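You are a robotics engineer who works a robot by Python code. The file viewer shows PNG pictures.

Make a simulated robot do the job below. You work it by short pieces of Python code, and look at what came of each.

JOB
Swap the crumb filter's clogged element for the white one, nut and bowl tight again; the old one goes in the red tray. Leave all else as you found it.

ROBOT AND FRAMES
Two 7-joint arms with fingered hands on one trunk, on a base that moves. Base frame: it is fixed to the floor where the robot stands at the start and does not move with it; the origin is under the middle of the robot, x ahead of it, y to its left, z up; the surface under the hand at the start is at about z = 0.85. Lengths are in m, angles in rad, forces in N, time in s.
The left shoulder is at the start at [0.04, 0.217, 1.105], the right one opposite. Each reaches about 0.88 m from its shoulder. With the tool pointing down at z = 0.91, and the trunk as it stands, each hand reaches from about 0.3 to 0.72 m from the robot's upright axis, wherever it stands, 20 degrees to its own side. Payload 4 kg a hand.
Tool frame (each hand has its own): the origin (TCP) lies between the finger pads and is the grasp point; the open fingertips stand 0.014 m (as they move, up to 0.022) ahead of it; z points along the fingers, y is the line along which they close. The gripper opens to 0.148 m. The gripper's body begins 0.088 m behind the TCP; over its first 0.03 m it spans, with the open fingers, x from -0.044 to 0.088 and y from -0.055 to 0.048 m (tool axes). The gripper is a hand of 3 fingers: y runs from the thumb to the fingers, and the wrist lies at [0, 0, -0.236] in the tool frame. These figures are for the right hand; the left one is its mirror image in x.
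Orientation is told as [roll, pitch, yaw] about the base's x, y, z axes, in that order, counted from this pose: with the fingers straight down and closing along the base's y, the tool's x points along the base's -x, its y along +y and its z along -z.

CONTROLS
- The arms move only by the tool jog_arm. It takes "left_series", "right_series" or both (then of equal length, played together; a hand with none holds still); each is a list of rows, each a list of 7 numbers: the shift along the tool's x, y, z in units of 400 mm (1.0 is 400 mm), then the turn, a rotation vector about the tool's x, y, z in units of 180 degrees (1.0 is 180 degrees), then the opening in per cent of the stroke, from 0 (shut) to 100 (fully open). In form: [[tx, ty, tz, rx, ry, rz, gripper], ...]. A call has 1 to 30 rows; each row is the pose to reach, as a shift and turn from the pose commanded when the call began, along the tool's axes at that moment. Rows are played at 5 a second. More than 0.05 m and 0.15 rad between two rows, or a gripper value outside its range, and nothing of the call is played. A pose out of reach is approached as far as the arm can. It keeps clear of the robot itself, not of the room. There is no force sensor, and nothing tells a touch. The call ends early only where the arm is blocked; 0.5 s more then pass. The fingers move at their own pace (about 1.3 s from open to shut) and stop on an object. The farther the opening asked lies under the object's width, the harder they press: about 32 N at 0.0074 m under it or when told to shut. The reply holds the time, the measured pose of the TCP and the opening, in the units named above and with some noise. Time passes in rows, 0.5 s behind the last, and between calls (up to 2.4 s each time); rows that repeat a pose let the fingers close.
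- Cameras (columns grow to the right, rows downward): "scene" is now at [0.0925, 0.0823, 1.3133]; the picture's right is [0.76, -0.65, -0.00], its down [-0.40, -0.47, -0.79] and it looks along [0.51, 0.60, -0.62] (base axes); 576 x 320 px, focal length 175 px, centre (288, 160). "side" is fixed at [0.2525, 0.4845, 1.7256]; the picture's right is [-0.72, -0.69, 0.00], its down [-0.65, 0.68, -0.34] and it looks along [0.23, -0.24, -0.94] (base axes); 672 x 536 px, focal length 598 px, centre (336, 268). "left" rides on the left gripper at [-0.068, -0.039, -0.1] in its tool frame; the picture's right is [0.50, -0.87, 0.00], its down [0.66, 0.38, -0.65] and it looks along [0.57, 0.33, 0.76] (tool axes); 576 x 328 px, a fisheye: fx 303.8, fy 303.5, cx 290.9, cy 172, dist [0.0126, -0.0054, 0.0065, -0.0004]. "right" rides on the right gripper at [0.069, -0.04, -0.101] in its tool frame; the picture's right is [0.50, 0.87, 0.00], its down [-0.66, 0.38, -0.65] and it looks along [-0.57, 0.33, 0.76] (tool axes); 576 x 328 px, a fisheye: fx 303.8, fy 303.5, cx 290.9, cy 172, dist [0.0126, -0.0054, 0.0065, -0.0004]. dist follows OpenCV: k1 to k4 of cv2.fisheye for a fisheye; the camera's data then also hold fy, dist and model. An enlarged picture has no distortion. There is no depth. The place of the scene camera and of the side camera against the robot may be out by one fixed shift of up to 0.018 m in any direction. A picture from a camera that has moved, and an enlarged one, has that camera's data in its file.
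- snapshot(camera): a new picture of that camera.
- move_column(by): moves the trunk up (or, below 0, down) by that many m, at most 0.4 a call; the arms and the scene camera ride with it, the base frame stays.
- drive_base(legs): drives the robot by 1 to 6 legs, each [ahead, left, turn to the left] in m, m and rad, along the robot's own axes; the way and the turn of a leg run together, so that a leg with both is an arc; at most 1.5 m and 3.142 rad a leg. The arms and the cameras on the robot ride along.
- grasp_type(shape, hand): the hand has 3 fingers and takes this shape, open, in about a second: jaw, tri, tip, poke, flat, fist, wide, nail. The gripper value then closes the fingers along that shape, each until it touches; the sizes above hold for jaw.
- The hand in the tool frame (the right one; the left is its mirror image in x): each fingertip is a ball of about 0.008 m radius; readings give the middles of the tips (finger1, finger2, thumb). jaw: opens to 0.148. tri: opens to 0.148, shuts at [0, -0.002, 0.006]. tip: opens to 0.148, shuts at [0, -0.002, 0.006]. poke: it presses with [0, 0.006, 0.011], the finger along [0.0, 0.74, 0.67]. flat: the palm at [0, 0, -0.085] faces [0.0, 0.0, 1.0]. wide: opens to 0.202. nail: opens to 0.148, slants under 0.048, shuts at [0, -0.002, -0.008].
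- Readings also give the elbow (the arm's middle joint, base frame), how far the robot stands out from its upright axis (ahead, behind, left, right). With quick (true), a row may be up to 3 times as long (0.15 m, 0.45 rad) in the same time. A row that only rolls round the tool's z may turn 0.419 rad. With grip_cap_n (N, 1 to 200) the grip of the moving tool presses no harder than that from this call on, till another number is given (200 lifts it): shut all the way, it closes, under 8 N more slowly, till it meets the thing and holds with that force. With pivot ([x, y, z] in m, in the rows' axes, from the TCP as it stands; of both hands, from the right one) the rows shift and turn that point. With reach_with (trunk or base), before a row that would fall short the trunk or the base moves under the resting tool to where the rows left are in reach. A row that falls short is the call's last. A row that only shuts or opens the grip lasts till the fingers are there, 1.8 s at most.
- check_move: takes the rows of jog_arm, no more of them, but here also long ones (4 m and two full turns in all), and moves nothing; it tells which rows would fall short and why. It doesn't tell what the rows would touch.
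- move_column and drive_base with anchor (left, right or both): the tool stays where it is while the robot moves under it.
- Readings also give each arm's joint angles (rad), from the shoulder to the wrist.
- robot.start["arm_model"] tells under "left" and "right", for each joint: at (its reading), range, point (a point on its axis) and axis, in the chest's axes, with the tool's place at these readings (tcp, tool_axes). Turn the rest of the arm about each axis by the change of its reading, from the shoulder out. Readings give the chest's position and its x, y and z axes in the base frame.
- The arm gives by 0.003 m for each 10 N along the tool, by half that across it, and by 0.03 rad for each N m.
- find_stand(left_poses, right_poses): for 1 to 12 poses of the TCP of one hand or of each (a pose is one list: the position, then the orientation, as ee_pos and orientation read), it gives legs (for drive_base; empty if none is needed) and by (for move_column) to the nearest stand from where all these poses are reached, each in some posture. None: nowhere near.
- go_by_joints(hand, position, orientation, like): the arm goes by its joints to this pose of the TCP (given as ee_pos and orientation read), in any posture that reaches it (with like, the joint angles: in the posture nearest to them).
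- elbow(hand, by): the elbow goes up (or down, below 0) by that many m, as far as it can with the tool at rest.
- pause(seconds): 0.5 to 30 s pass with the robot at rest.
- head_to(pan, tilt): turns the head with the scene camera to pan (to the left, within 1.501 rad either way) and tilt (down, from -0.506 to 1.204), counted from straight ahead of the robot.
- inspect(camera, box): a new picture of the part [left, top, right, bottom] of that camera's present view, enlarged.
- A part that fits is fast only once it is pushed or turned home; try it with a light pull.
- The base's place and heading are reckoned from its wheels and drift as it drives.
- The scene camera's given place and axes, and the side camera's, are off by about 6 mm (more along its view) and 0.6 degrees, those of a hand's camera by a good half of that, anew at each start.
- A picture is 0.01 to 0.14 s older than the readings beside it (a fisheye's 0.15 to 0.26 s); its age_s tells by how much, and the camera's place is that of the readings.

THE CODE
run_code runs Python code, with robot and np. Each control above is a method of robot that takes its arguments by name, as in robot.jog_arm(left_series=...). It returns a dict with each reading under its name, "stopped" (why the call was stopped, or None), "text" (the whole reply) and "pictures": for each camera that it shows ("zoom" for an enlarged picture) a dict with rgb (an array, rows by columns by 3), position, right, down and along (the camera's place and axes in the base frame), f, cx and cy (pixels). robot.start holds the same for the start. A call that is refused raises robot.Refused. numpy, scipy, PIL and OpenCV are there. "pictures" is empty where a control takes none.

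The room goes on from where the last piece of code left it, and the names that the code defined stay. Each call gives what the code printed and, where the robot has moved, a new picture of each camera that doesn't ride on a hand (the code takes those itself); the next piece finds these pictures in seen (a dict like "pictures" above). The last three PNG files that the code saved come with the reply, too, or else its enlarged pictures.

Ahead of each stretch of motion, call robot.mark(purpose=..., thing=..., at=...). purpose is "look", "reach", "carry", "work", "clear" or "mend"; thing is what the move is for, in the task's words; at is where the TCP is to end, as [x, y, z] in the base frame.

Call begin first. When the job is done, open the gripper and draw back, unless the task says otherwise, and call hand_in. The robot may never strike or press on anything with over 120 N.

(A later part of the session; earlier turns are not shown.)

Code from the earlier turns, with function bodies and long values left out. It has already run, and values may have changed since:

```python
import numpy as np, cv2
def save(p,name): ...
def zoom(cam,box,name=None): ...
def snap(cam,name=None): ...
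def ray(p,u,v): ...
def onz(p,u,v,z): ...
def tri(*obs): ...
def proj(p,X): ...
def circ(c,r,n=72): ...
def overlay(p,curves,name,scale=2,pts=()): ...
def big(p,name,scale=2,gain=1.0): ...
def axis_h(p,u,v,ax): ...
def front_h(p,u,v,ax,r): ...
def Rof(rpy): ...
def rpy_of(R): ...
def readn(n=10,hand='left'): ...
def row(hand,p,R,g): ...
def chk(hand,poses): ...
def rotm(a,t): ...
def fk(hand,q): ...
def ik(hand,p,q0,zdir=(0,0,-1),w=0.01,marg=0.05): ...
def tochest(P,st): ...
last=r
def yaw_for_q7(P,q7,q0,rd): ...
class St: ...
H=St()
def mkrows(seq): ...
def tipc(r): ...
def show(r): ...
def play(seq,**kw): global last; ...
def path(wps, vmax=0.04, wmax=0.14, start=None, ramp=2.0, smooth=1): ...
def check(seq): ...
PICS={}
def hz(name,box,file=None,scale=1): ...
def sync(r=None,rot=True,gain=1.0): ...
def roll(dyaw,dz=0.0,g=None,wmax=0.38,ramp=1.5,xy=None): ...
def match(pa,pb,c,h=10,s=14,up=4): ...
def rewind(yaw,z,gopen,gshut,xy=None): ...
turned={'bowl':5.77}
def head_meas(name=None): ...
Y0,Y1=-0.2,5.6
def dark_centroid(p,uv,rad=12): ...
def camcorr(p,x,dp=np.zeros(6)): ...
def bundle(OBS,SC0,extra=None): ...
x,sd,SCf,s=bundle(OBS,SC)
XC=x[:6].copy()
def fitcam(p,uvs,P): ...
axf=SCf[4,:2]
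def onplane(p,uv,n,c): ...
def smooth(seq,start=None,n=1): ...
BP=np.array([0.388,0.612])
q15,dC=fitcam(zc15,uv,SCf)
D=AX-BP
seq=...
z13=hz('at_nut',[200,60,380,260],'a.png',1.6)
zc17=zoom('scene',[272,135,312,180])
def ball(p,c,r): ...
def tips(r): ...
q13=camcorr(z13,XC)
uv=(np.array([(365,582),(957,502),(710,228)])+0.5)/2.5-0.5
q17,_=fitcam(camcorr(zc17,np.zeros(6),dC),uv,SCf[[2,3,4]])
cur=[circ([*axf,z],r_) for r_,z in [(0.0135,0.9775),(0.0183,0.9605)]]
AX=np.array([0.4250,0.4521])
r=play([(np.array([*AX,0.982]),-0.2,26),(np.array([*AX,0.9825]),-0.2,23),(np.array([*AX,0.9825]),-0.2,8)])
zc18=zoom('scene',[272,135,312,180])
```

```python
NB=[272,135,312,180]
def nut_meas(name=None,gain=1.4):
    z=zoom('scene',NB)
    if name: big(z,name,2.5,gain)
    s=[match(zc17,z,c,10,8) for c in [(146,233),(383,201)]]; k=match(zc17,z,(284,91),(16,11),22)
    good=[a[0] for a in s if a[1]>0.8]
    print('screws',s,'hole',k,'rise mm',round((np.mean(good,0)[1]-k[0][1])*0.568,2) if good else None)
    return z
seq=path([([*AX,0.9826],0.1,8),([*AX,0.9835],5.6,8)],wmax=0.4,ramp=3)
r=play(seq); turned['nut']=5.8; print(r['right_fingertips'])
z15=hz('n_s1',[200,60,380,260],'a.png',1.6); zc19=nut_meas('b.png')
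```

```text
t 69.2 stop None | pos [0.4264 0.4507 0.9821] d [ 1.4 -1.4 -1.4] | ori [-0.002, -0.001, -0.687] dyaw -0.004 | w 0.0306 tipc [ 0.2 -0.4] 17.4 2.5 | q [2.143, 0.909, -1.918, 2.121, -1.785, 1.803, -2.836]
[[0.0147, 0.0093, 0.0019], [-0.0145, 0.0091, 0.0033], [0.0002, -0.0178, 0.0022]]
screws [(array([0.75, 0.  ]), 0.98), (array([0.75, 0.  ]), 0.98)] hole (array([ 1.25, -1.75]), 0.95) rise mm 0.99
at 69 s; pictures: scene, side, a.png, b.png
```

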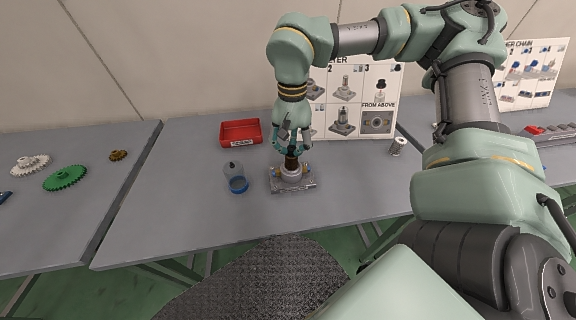

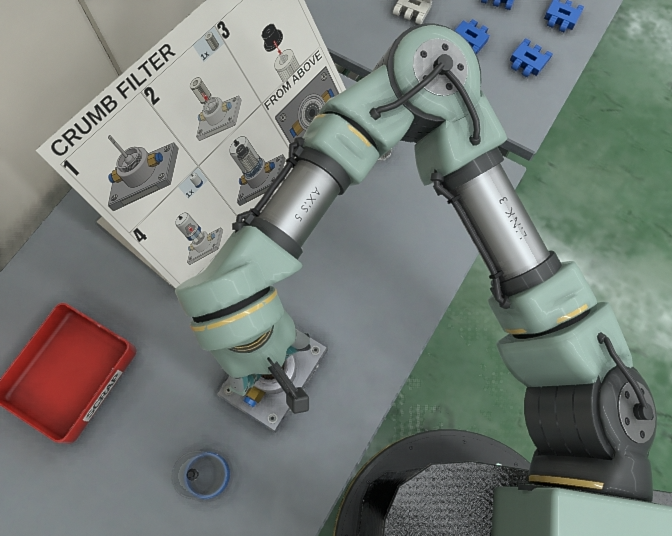

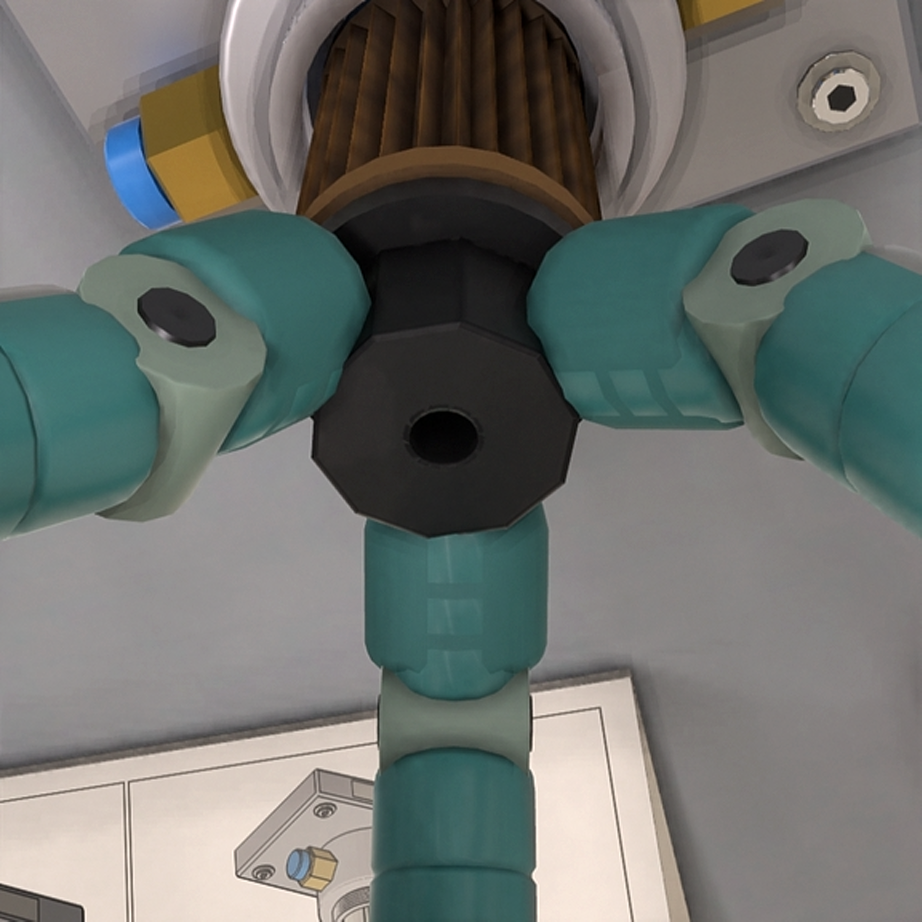

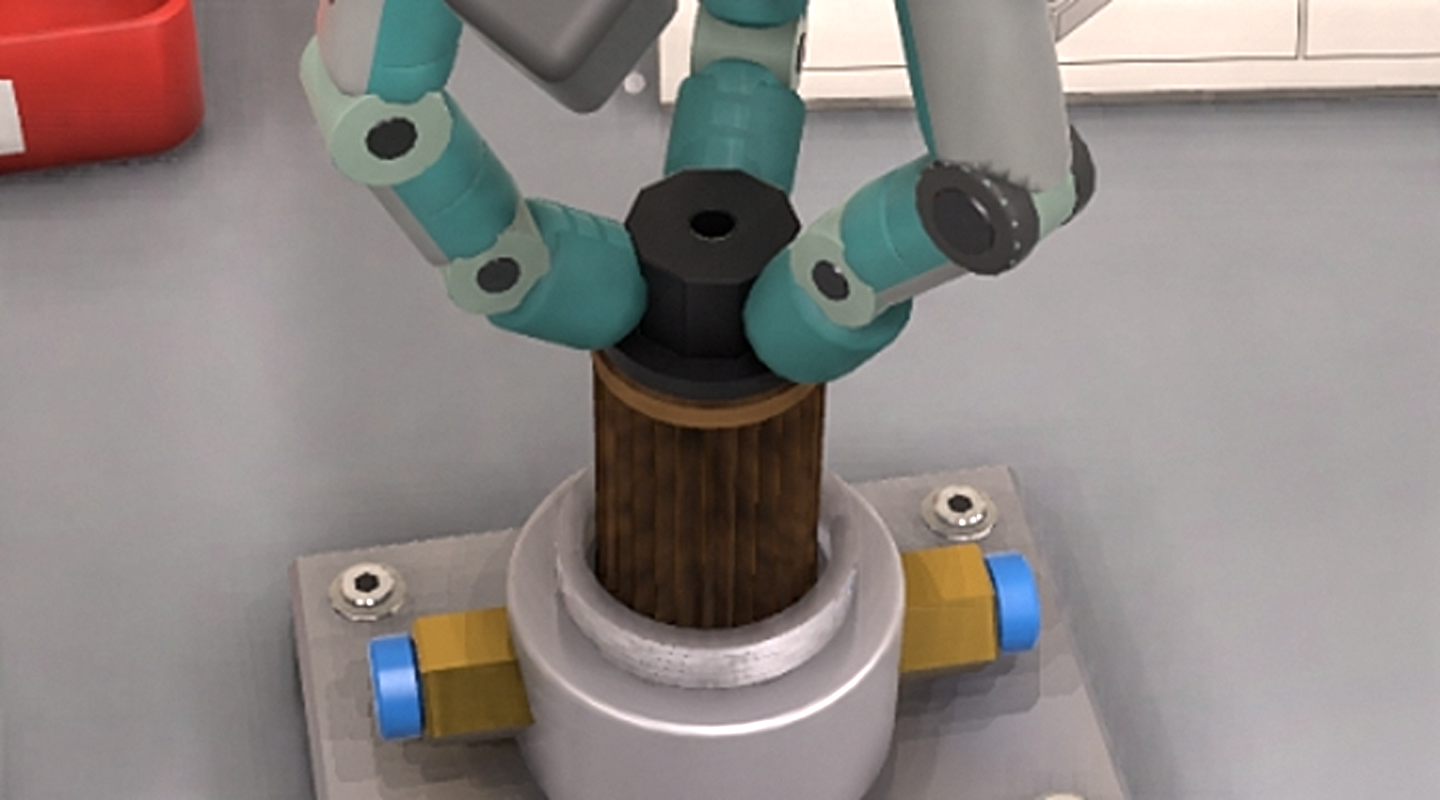

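```python
def nut_rise():
    z=zoom('scene',NB)
    s=[match(zc17,z,c,10,8) for c in [(146,233),(383,201)]]; k=match(zc17,z,(284,91),(16,11),22)
    good=[a[0] for a in s if a[1]>0.8]
    return (np.mean(good,0)[1]-k[0][1])*0.568,k[1],z
rise=1.0
for i in range(2,4):
    r=play(rewind(Y0,0.982+rise/1000,26,8))
    r0,c0,_=nut_rise()
    r=play(roll(Y1-Y0,0.0035,wmax=0.4)); turned['nut']+=Y1-Y0
    rise,c1,zz=nut_rise(); print('stroke',i,'rise',round(r0,2),'->',round(rise,2),c0,c1)
    p=hz('n_s%d'%i,[200,60,380,260],'a.png',1.6); big(zz,'b.png',2.5,1.4)
    if rise-r0>1.9 or rise-r0<0.4 or r['stopped'] or c1<0.8: break
```

```text
t 74.7 stop None | pos [0.4258 0.4515 0.9819] d [ 0.8 -0.6 -1.1] | ori [-0.003, 0.0, -0.199] dyaw 0.001 | w 0.0306 tipc [ 0.2 -1. ] 17.8 3.0 | q [1.74, 0.927, -1.384, 2.122, -2.117, 2.244, 2.817]
t 78.4 stop None | pos [0.4258 0.4506 0.9833] d [ 0.8 -1.5 -3.2] | ori [-0.001, -0.002, -0.681] dyaw 0.002 | w 0.0299 tipc [ 0.2 -0.8] 17.7 3.0 | q [2.157, 0.906, -1.923, 2.119, -1.775, 1.806, -2.843]
stroke 2 rise 1.06 -> 2.63 0.96 0.94
t 84.0 stop None | pos [0.4254 0.4516 0.9843] d [ 0.4 -0.5 -0.3] | ori [0.008, 0.003, -0.199] dyaw 0.001 | w 0.0237 tipc [1.  1.2] 18.2 5.7 | q [1.737, 0.932, -1.368, 2.122, -2.114, 2.246, 2.812]
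t 87.9 stop None | pos [0.4252 0.4524 0.9856] d [ 0.2  0.3 -2.5] | ori [0.005, -0.001, -0.683] dyaw 0.0 | w 0.0248 tipc [0.9 0.2] 18.5 5.5 | q [2.143, 0.909, -1.904, 2.122, -1.787, 1.817, -2.841]
stroke 3 rise 2.56 -> 3.48 0.96 0.95
at 88 s; pictures: scene, side, a.png, b.png
```

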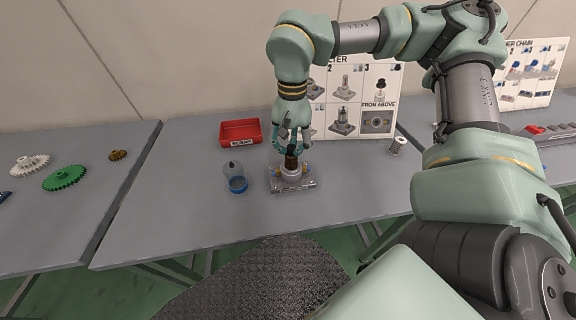

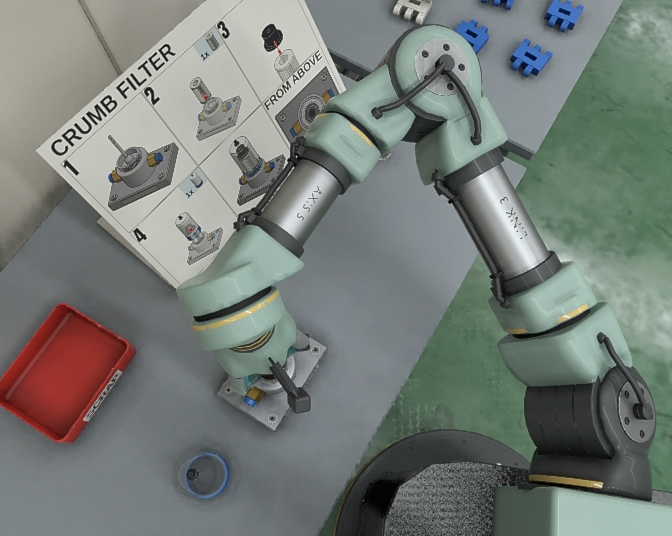

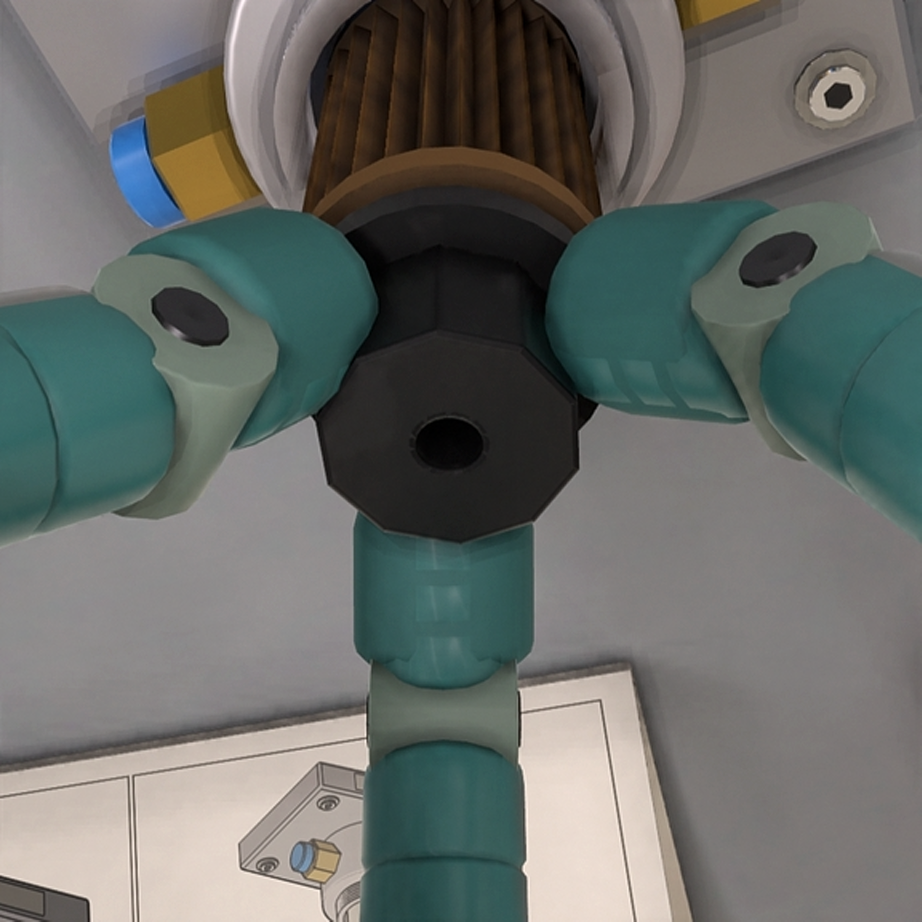

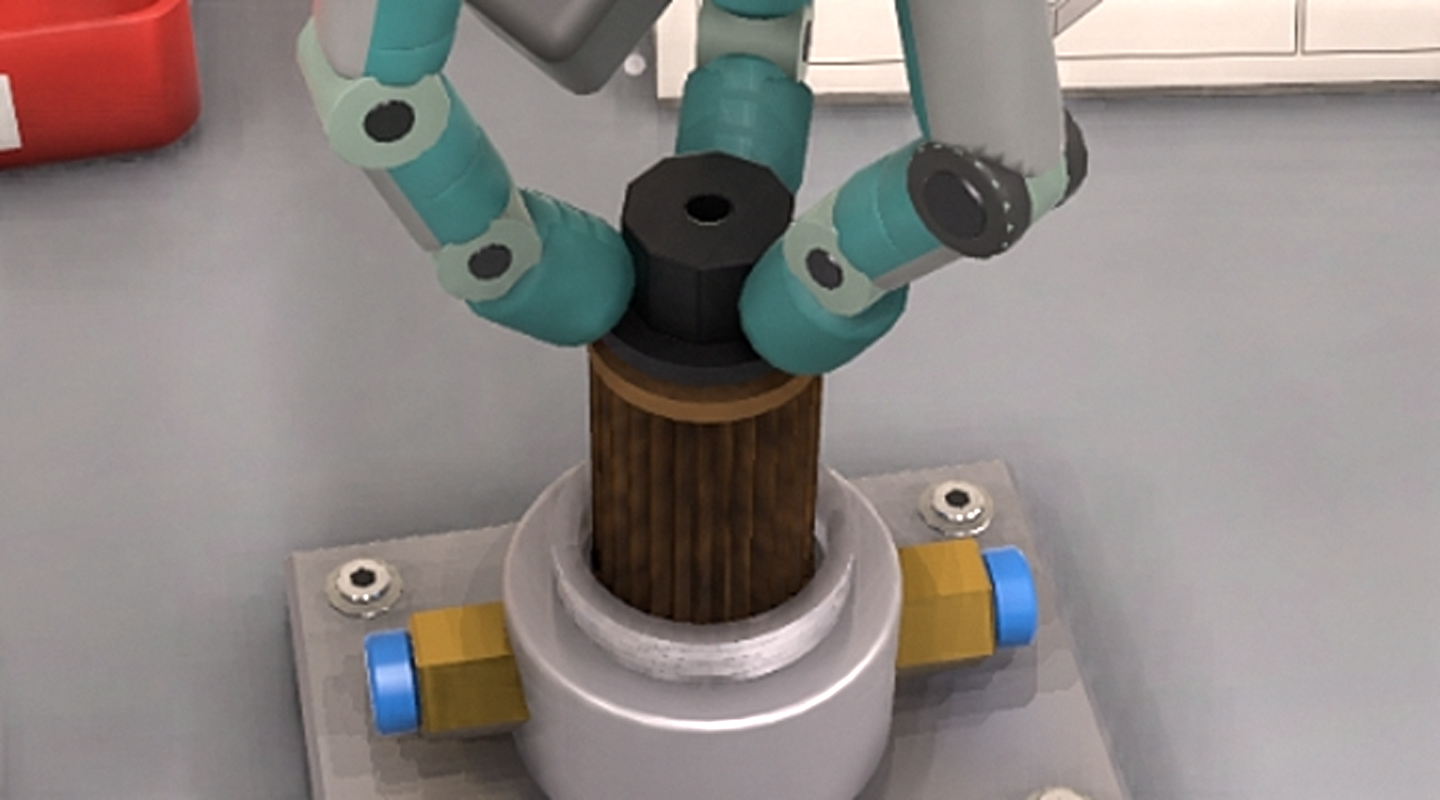

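```python
for i in range(4,7):
    r=play(rewind(Y0,0.982+rise/1000,26,8))
    r0,c0,_=nut_rise()
    r=play(roll(Y1-Y0,0.004,wmax=0.4)); turned['nut']+=Y1-Y0
    rise,c1,zz=nut_rise(); print('stroke',i,'rise',round(r0,2),'->',round(rise,2),c0,c1)
    p=hz('n_s%d'%i,[200,60,380,260],'a.png',1.6); big(zz,'b.png',2.5,1.4)
    if rise-r0>1.9 or rise-r0<0.5 or r['stopped'] or c1<0.8: break
```

```text
t 93.4 stop None | pos [0.4253 0.4518 0.9853] d [ 0.3 -0.3 -0.2] | ori [0.006, 0.004, -0.199] dyaw 0.001 | w 0.0231 tipc [1.1 1.5] 18.1 5.5 | q [1.745, 0.932, -1.379, 2.121, -2.108, 2.241, 2.812]
t 97.2 stop None | pos [0.4249 0.4519 0.9864] d [-0.1 -0.2 -3.1] | ori [0.005, 0.0, -0.683] dyaw 0.0 | w 0.0232 tipc [0.9 1.6] 18.2 5.5 | q [2.168, 0.908, -1.932, 2.119, -1.77, 1.798, -2.845]
stroke 4 rise 3.27 -> 4.54 0.96 0.95
t 102.9 stop None | pos [0.4247 0.452  0.9859] d [-0.3 -0.1 -0.6] | ori [0.009, 0.004, -0.199] dyaw 0.001 | w 0.023 tipc [-0.6  0.8] 18.9 5.6 | q [1.766, 0.934, -1.401, 2.121, -2.087, 2.218, 2.824]
t 106.7 stop None | pos [0.4253 0.4517 0.9909] d [ 0.3 -0.4  0.4] | ori [-0.001, 0.0, -0.678] dyaw 0.005 | w 0.0239 tipc [-0.9  2.5] 17.9 5.6 | q [2.168, 0.906, -1.918, 2.108, -1.766, 1.819, -2.862]
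stroke 5 rise 4.47 -> -1.28 0.97 0.32
at 107 s; pictures: scene, side, a.png, b.png
```

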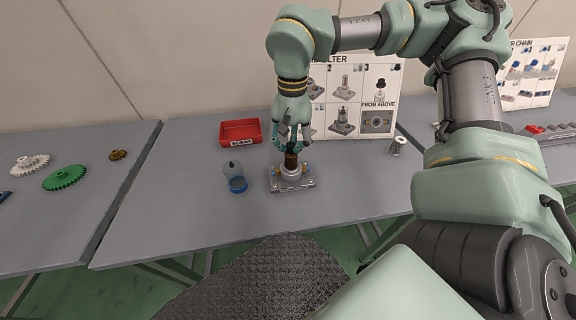

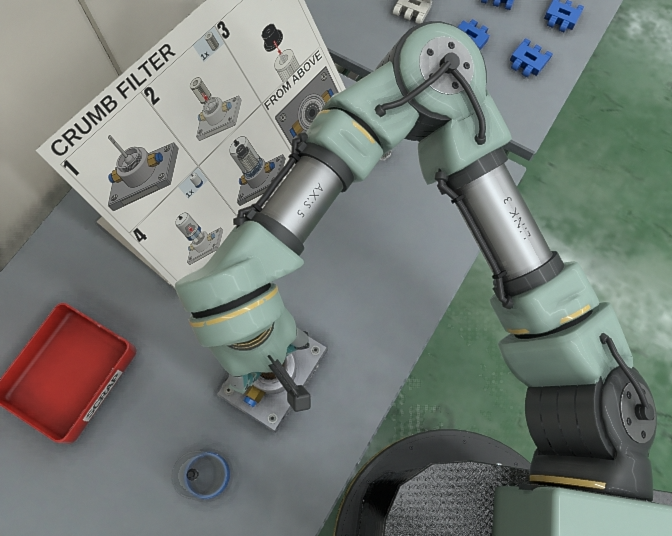

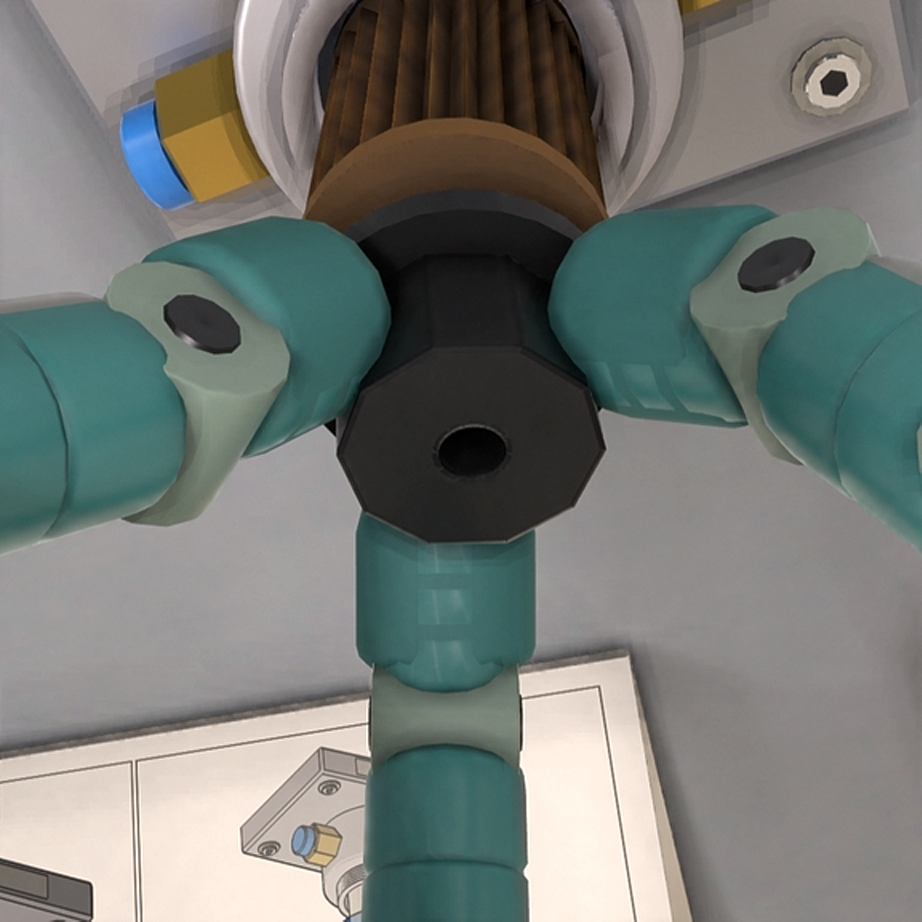

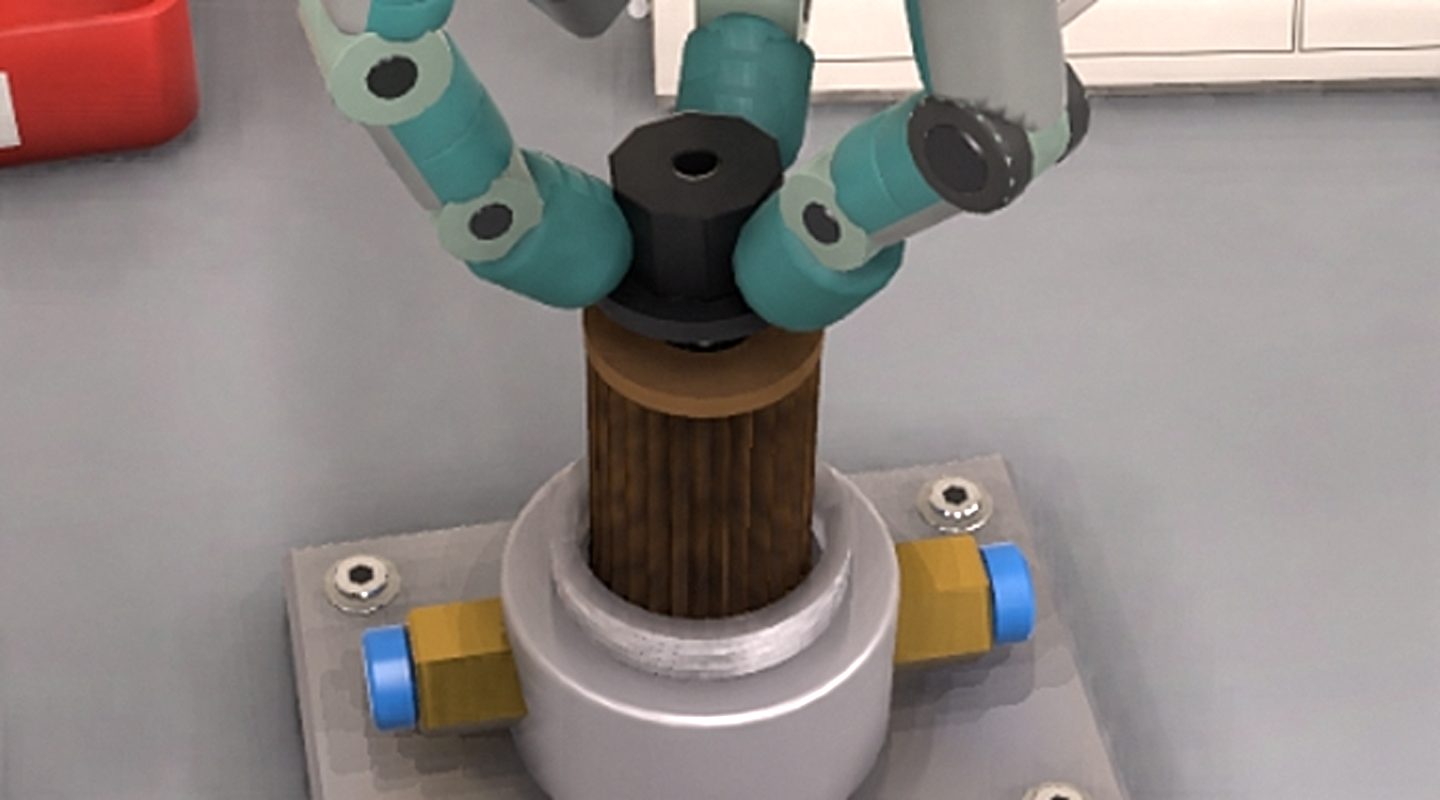

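```python
NP=np.array([0.455,0.275]); D=NP-AX
seq=smooth(path([([*AX,1.012],5.55,8),([*(AX+0.15*D),1.022],5.45,8),([*(AX+0.6*D),1.0],5.1,8),([*(AX+0.95*D),0.94],4.75,8),([*NP,0.90],4.6,8),([*NP,0.876],4.6,8)],vmax=0.025,wmax=0.145))
seq+=[(np.array([*NP,0.872]),4.6,8),(np.array([*NP,0.8695]),4.6,8)]
print(len(seq),check(seq))
robot.mark(purpose='carry',thing="the filter's nut, set aside on the bench",at=[*NP,0.8695])
r=play(seq)
z16=hz('n_park',[200,60,380,260],'a.png',1.6)
zc20=zoom('scene',[265,130,375,200]); big(zc20,'b.png',2.5,1.3)
```

```text
16 every row is in reach
right fingertips at the last pose, as now bent (base frame): [[0.468, 0.289, 0.864], [0.462, 0.257, 0.864], [0.44, 0.277, 0.866]]
t 110.2 stop None | pos [0.4569 0.2753 0.8689] d [ 1.9  0.3 -0.6] | ori [-0.001, 0.0, -1.683] dyaw 0.0 | w 0.0239 tipc [-0.9  2.5] 17.9 5.6 | q [2.094, 1.484, -2.115, 2.258, -2.136, 1.847, -2.236]
at 110 s; pictures: scene, side, a.png, b.png
```

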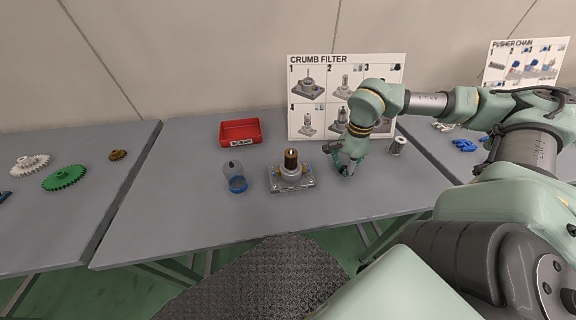

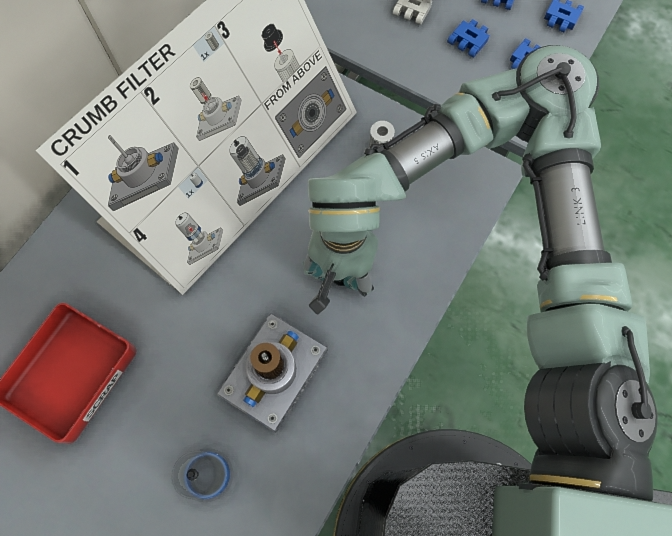

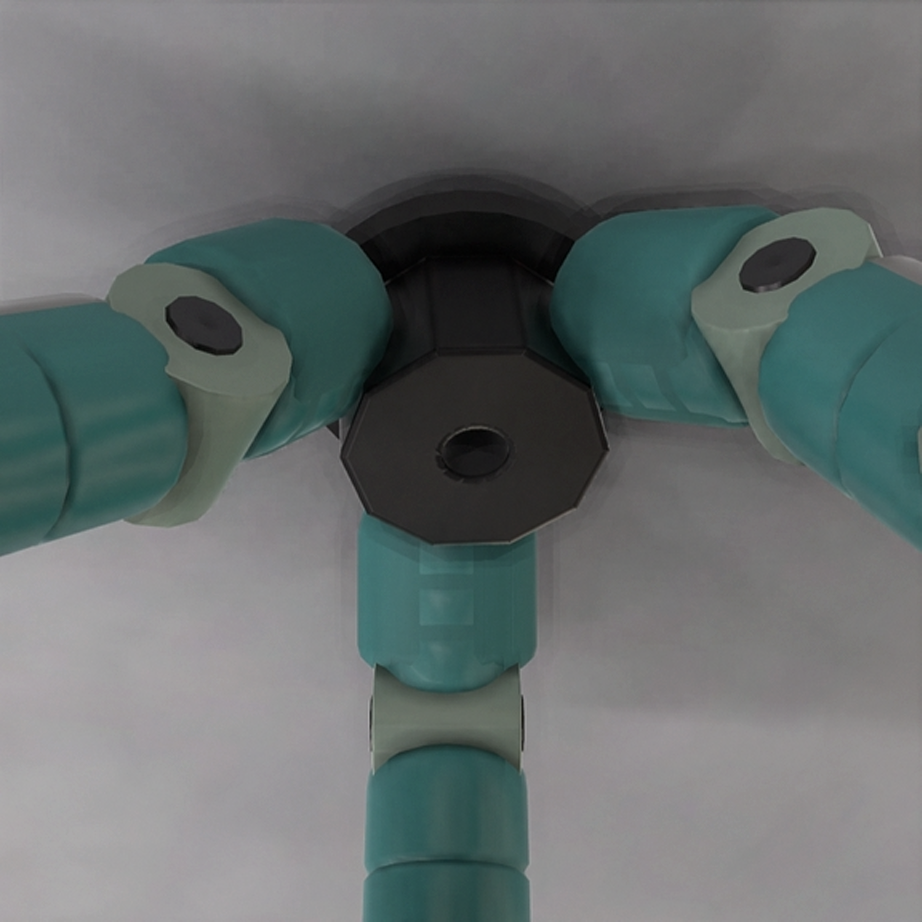

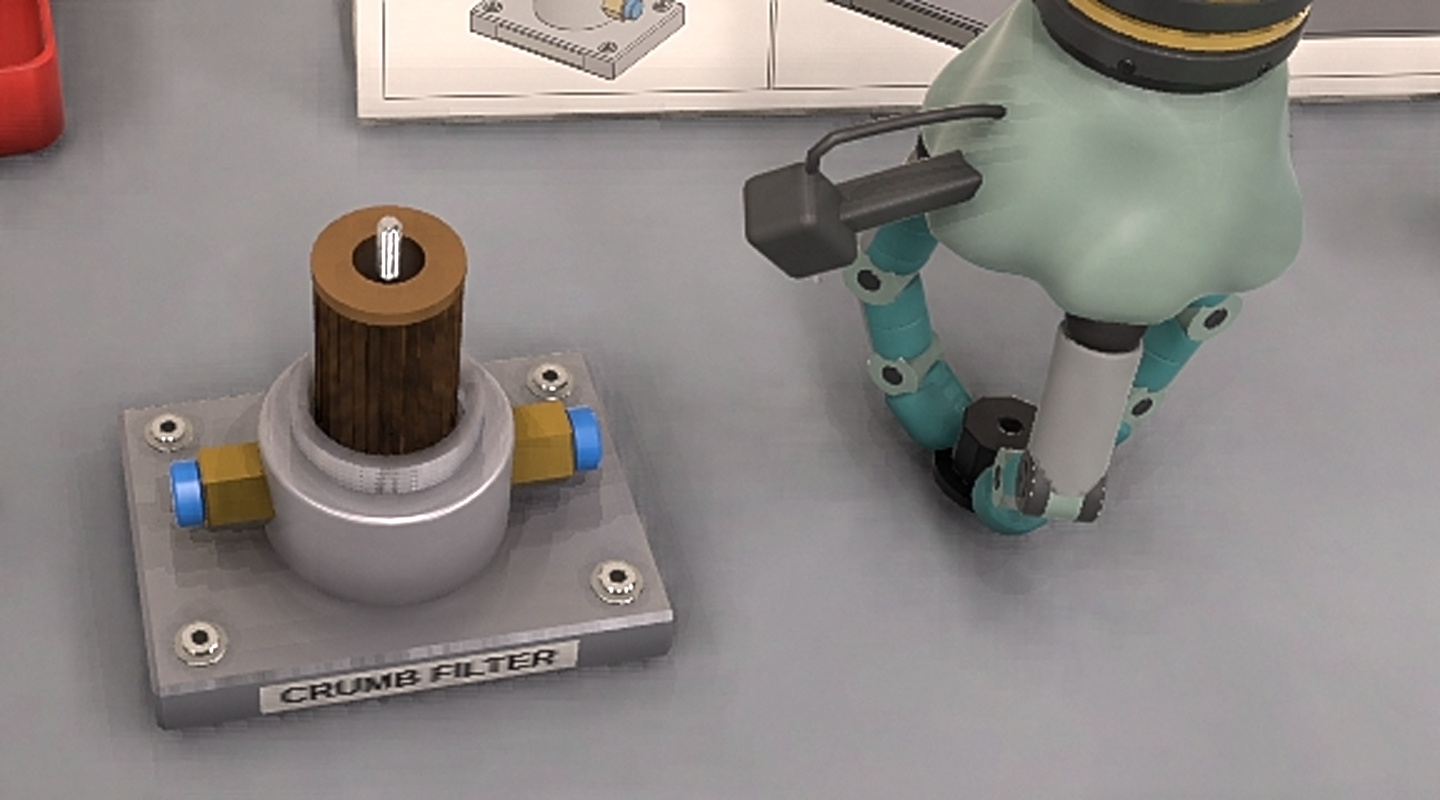

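```python
uv=(np.array([(617,577),(200,638),(168,428),(549,376)])+0.5)/2.5-0.5
q20,d20=fitcam(camcorr(zc20,np.zeros(6),dC),uv,SCf[:4])
print('stud tip',axis_h(q20,390/2.5,222/2.5,axf),'elem top',axis_h(q20,388.5/2.5,258/2.5,axf))
def scn(box):
    return camcorr(camcorr(zoom('scene',box),np.zeros(6),dC),np.zeros(6),d20)
qt=scn([210,108,272,156]); big(qt,'a.png',2.2,1.2)
qw=scn([380,128,416,164]); big(qw,'b.png',2.2,1.2)
qa=camcorr(PICS['above'],XC)
for uv in [(668,352),(880,365),(822,498),(645,497)]: print(onz(qa,uv[0]/2,uv[1]/2,0.88))
```

```text
fit [ 0.0014  0.001   0.0026 -0.001   0.0047 -0.0021] [-0.1 -0.5 -0.1  0.  -0.2  0.   0.4  0.5]
stud tip (np.float64(0.9703), -0.0005) elem top (np.float64(0.9582), -0.0003)
[0.5698 0.5525 0.88  ]
[0.5338 0.7014 0.88  ]
[0.6849 0.7557 0.88  ]
[0.7225 0.6008 0.88  ]
at 110 s; pictures: a.png, b.png
```

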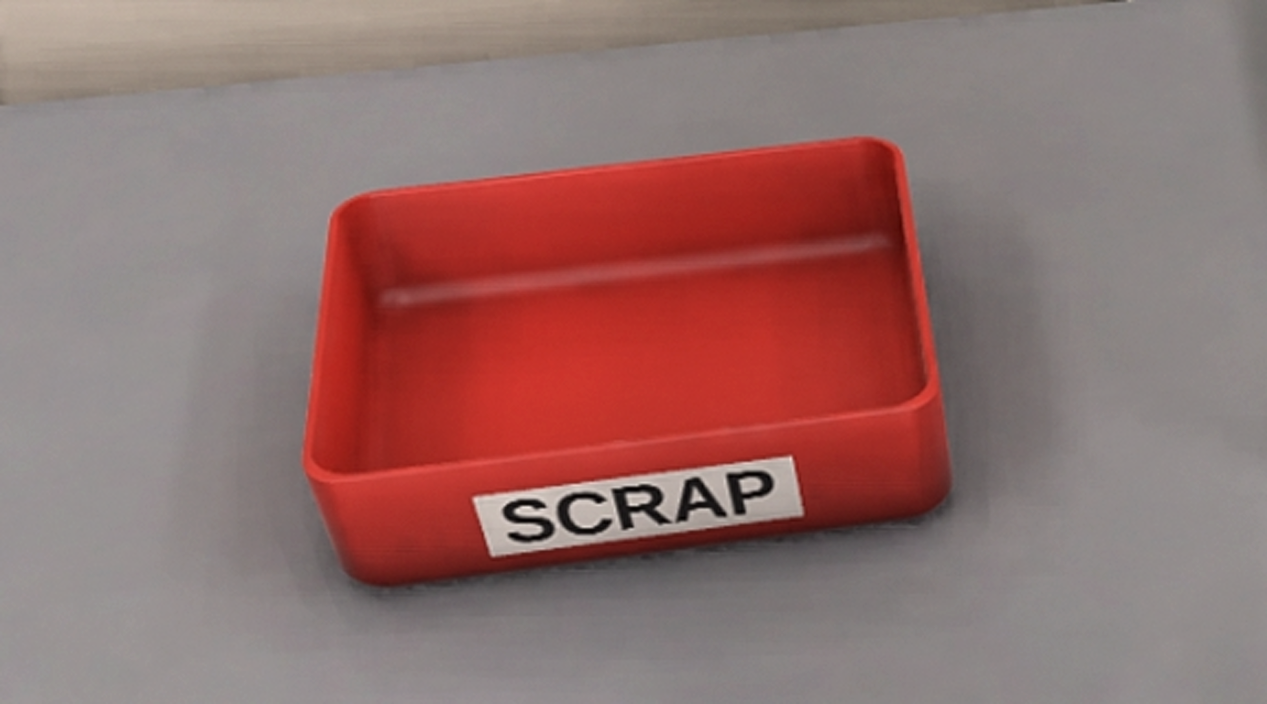

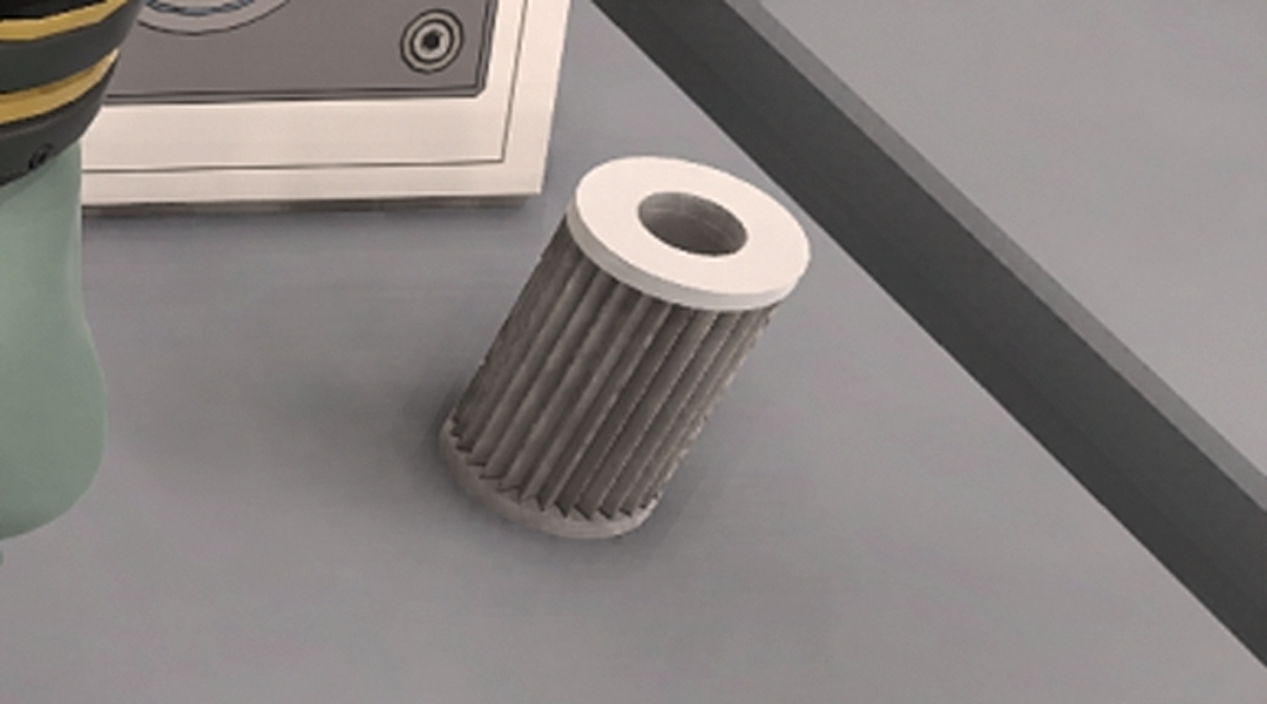

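```python
k=2.2
A=onz(qt,380/k,587/k,0.845); B=onz(qt,935/k,513/k,0.845); print('tray bottom front',A,B)
d=(B-A)[:2]; nn=np.array([-d[1],d[0]]); nn/=np.linalg.norm(nn)
print('rim z',onplane(qt,(600/k,443/k),nn,A[:2]@nn))
for z in (0.885,0.89):
    T=np.array([onz(qt,a/k,b/k,z) for a,b in [(298,480),(942,403),(900,133),(333,193)]]); print(z,T[:,:2].round(3).tolist(),T.mean(0))
W=onz(qw,693/k,224/k,0.905); print('white top',W)
overlay(qw,[circ([W[0],W[1],z],0.019) for z in (0.905,0.845)],'b.png',2.2)
robot.mark(purpose='clear',thing="the filter's nut",at=[*NP,0.91])
s=[(H.p.copy(),H.yaw,28)]
D=AX-NP
s+=smooth(path([([*NP,0.905],4.6,34),([*(NP+0.1*D),0.97],4.6,40),([*(NP+0.5*D),1.015],4.6,42),([*(NP+0.95*D),1.01],4.6,42),([*AX,0.99],4.6,42),([*AX,0.955],4.6,40)],vmax=0.03,start=(H.p,H.yaw,28)))
print(len(s),check(s))
r=play(s[:4])
robot.mark(purpose='reach',thing="the clogged element",at=[*AX,0.955])
r=play(s[4:])
z17=hz('at_old',[170,0,410,260],'a.png',1.6)
```

```text
tray bottom front [0.5602 0.7128 0.845 ] [0.5952 0.571  0.845 ]
rim z [0.5757 0.6502 0.8828]
0.885 [[0.556, 0.721], [0.592, 0.564], [0.718, 0.595], [0.682, 0.752]] [0.637 0.658 0.885]
0.89 [[0.55, 0.718], [0.586, 0.563], [0.71, 0.593], [0.674, 0.748]] [0.6301 0.6554 0.89  ]
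white top [0.5627 0.0663 0.905 ]
14 every row is in reach
right fingertips at the last pose, as now bent (base frame): [[0.438, 0.466, 0.949], [0.433, 0.434, 0.949], [0.41, 0.454, 0.951]]
t 112.4 stop None | pos [0.4557 0.2805 0.9268] d [ 1.8 -1.1 -1. ] | ori [-0.001, 0.0, -1.683] dyaw 0.0 | w 0.0528 tipc [-0.1  0.4] 34.3 5.7 | q [2.194, 1.454, -2.012, 2.243, -2.096, 2.047, -2.32]
t 114.9 stop None | pos [0.4275 0.4512 0.9552] d [ 2.5 -0.9  0.2] | ori [0.001, -0.002, -1.683] dyaw 0.0 | w 0.0594 tipc [-1.  -0.3] 37.3 6.0 | q [1.997, 0.932, -1.815, 2.145, -1.89, 1.843, -1.819]
at 115 s; pictures: scene, side, b.png, a.png
```

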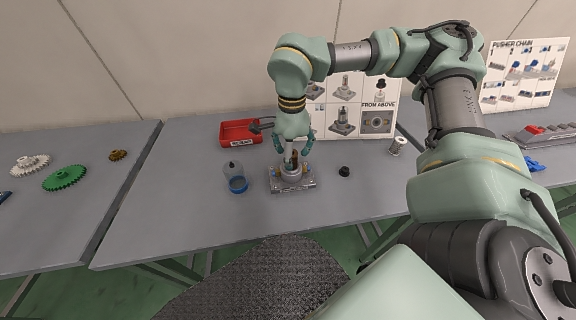

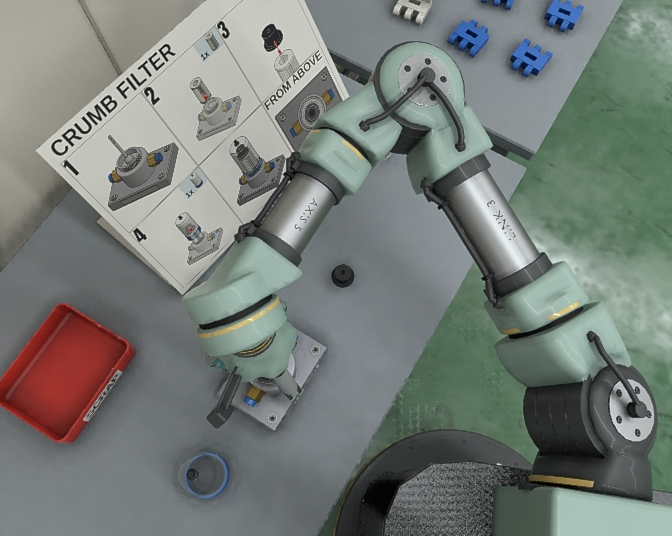

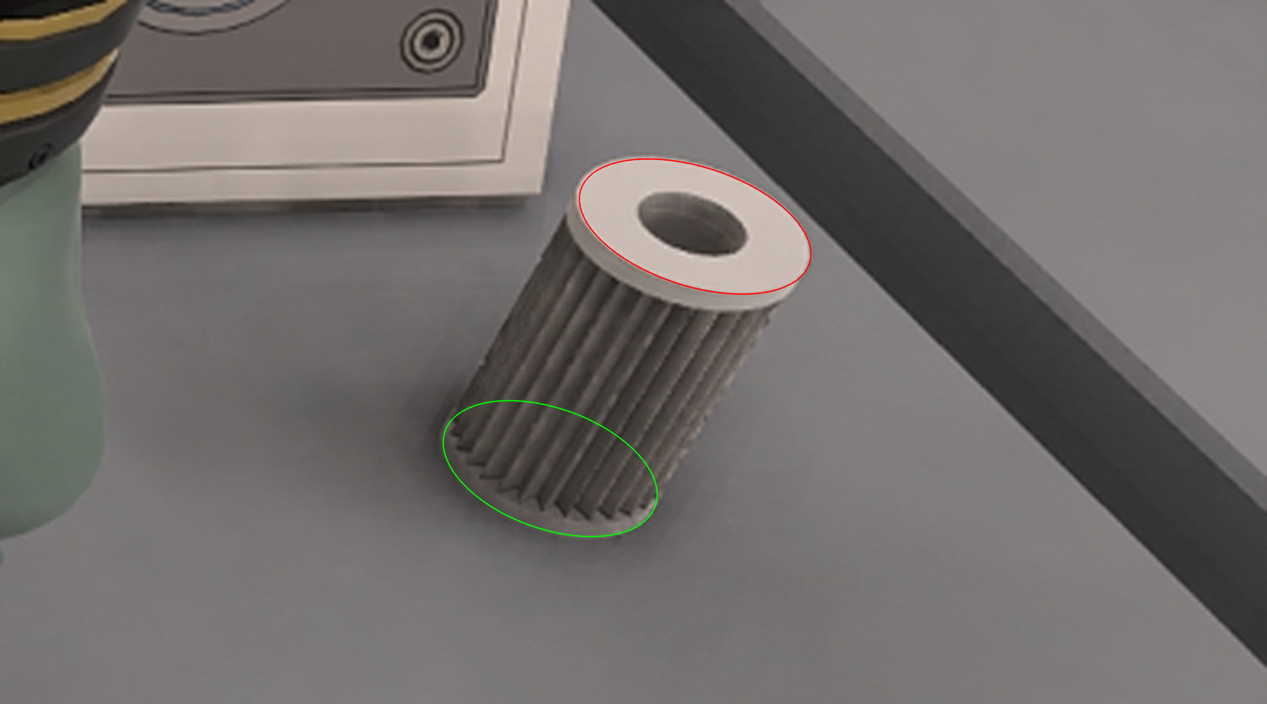

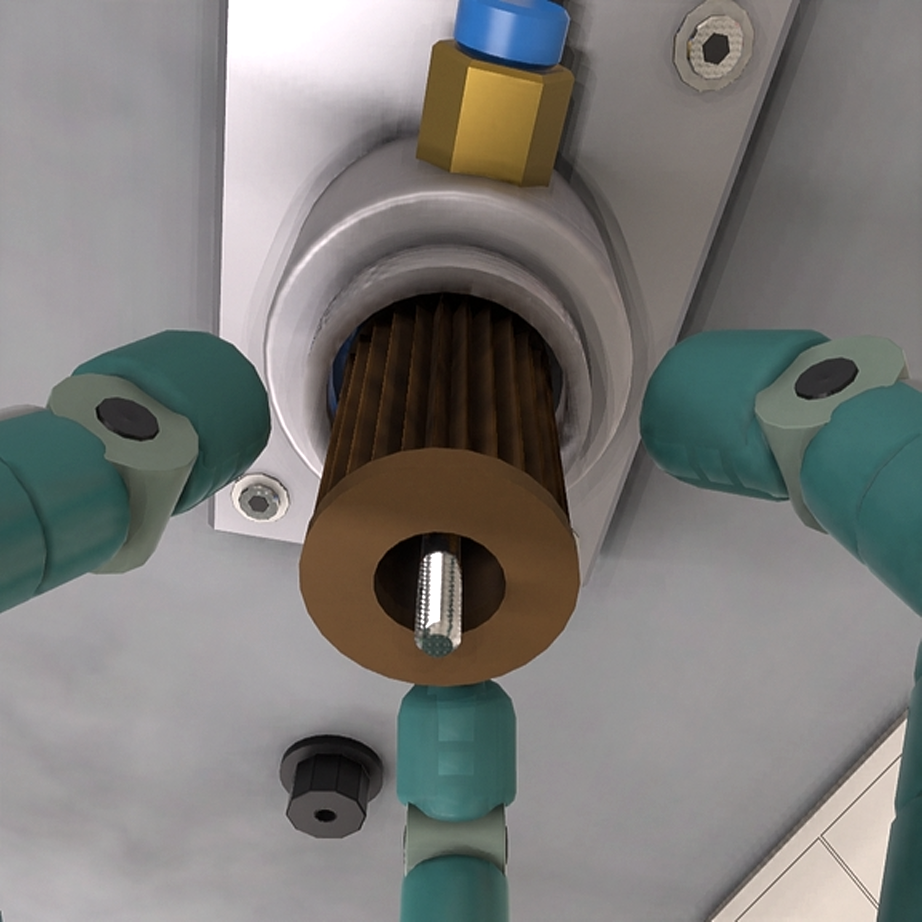

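```python
TP=np.array([0.625,0.638])
AE=AX+np.array([-0.0018,-0.0003])
r=play([(np.array([*AE,0.955]),4.6,35),(np.array([*AE,0.955]),4.6,15)],grip_cap_n=18)
z18=hz('g_old',[170,0,410,260])
robot.mark(purpose='carry',thing="the clogged element, to the red tray",at=[*TP,0.9045])
r=play(path([([*AE,1.045],4.6,15)],vmax=0.02,ramp=2))
z19=hz('old_up',[170,0,410,260],'a.png',1.6)
zc21=zoom('scene',[262,120,322,198]); big(zc21,'b.png',2.5,1.2)
```

```text
t 116.2 stop None | pos [0.4252 0.4507 0.955 ] d [ 2.  -1.1  0. ] | ori [0.001, -0.002, -1.683] dyaw 0.0 | w 0.0346 tipc [-0.7 -0.6] 23.8 4.9 | q [1.998, 0.934, -1.812, 2.154, -1.888, 1.843, -1.813]
t 118.1 stop None | pos [0.4252 0.4518 1.0462] d [2.  0.  1.2] | ori [0.001, -0.002, -1.683] dyaw 0.0 | w 0.0346 tipc [-1.  -0.4] 24.0 4.9 | q [2.201, 0.892, -1.796, 2.03, -1.775, 2.018, -1.972]
at 118 s; pictures: scene, side, a.png, b.png
```

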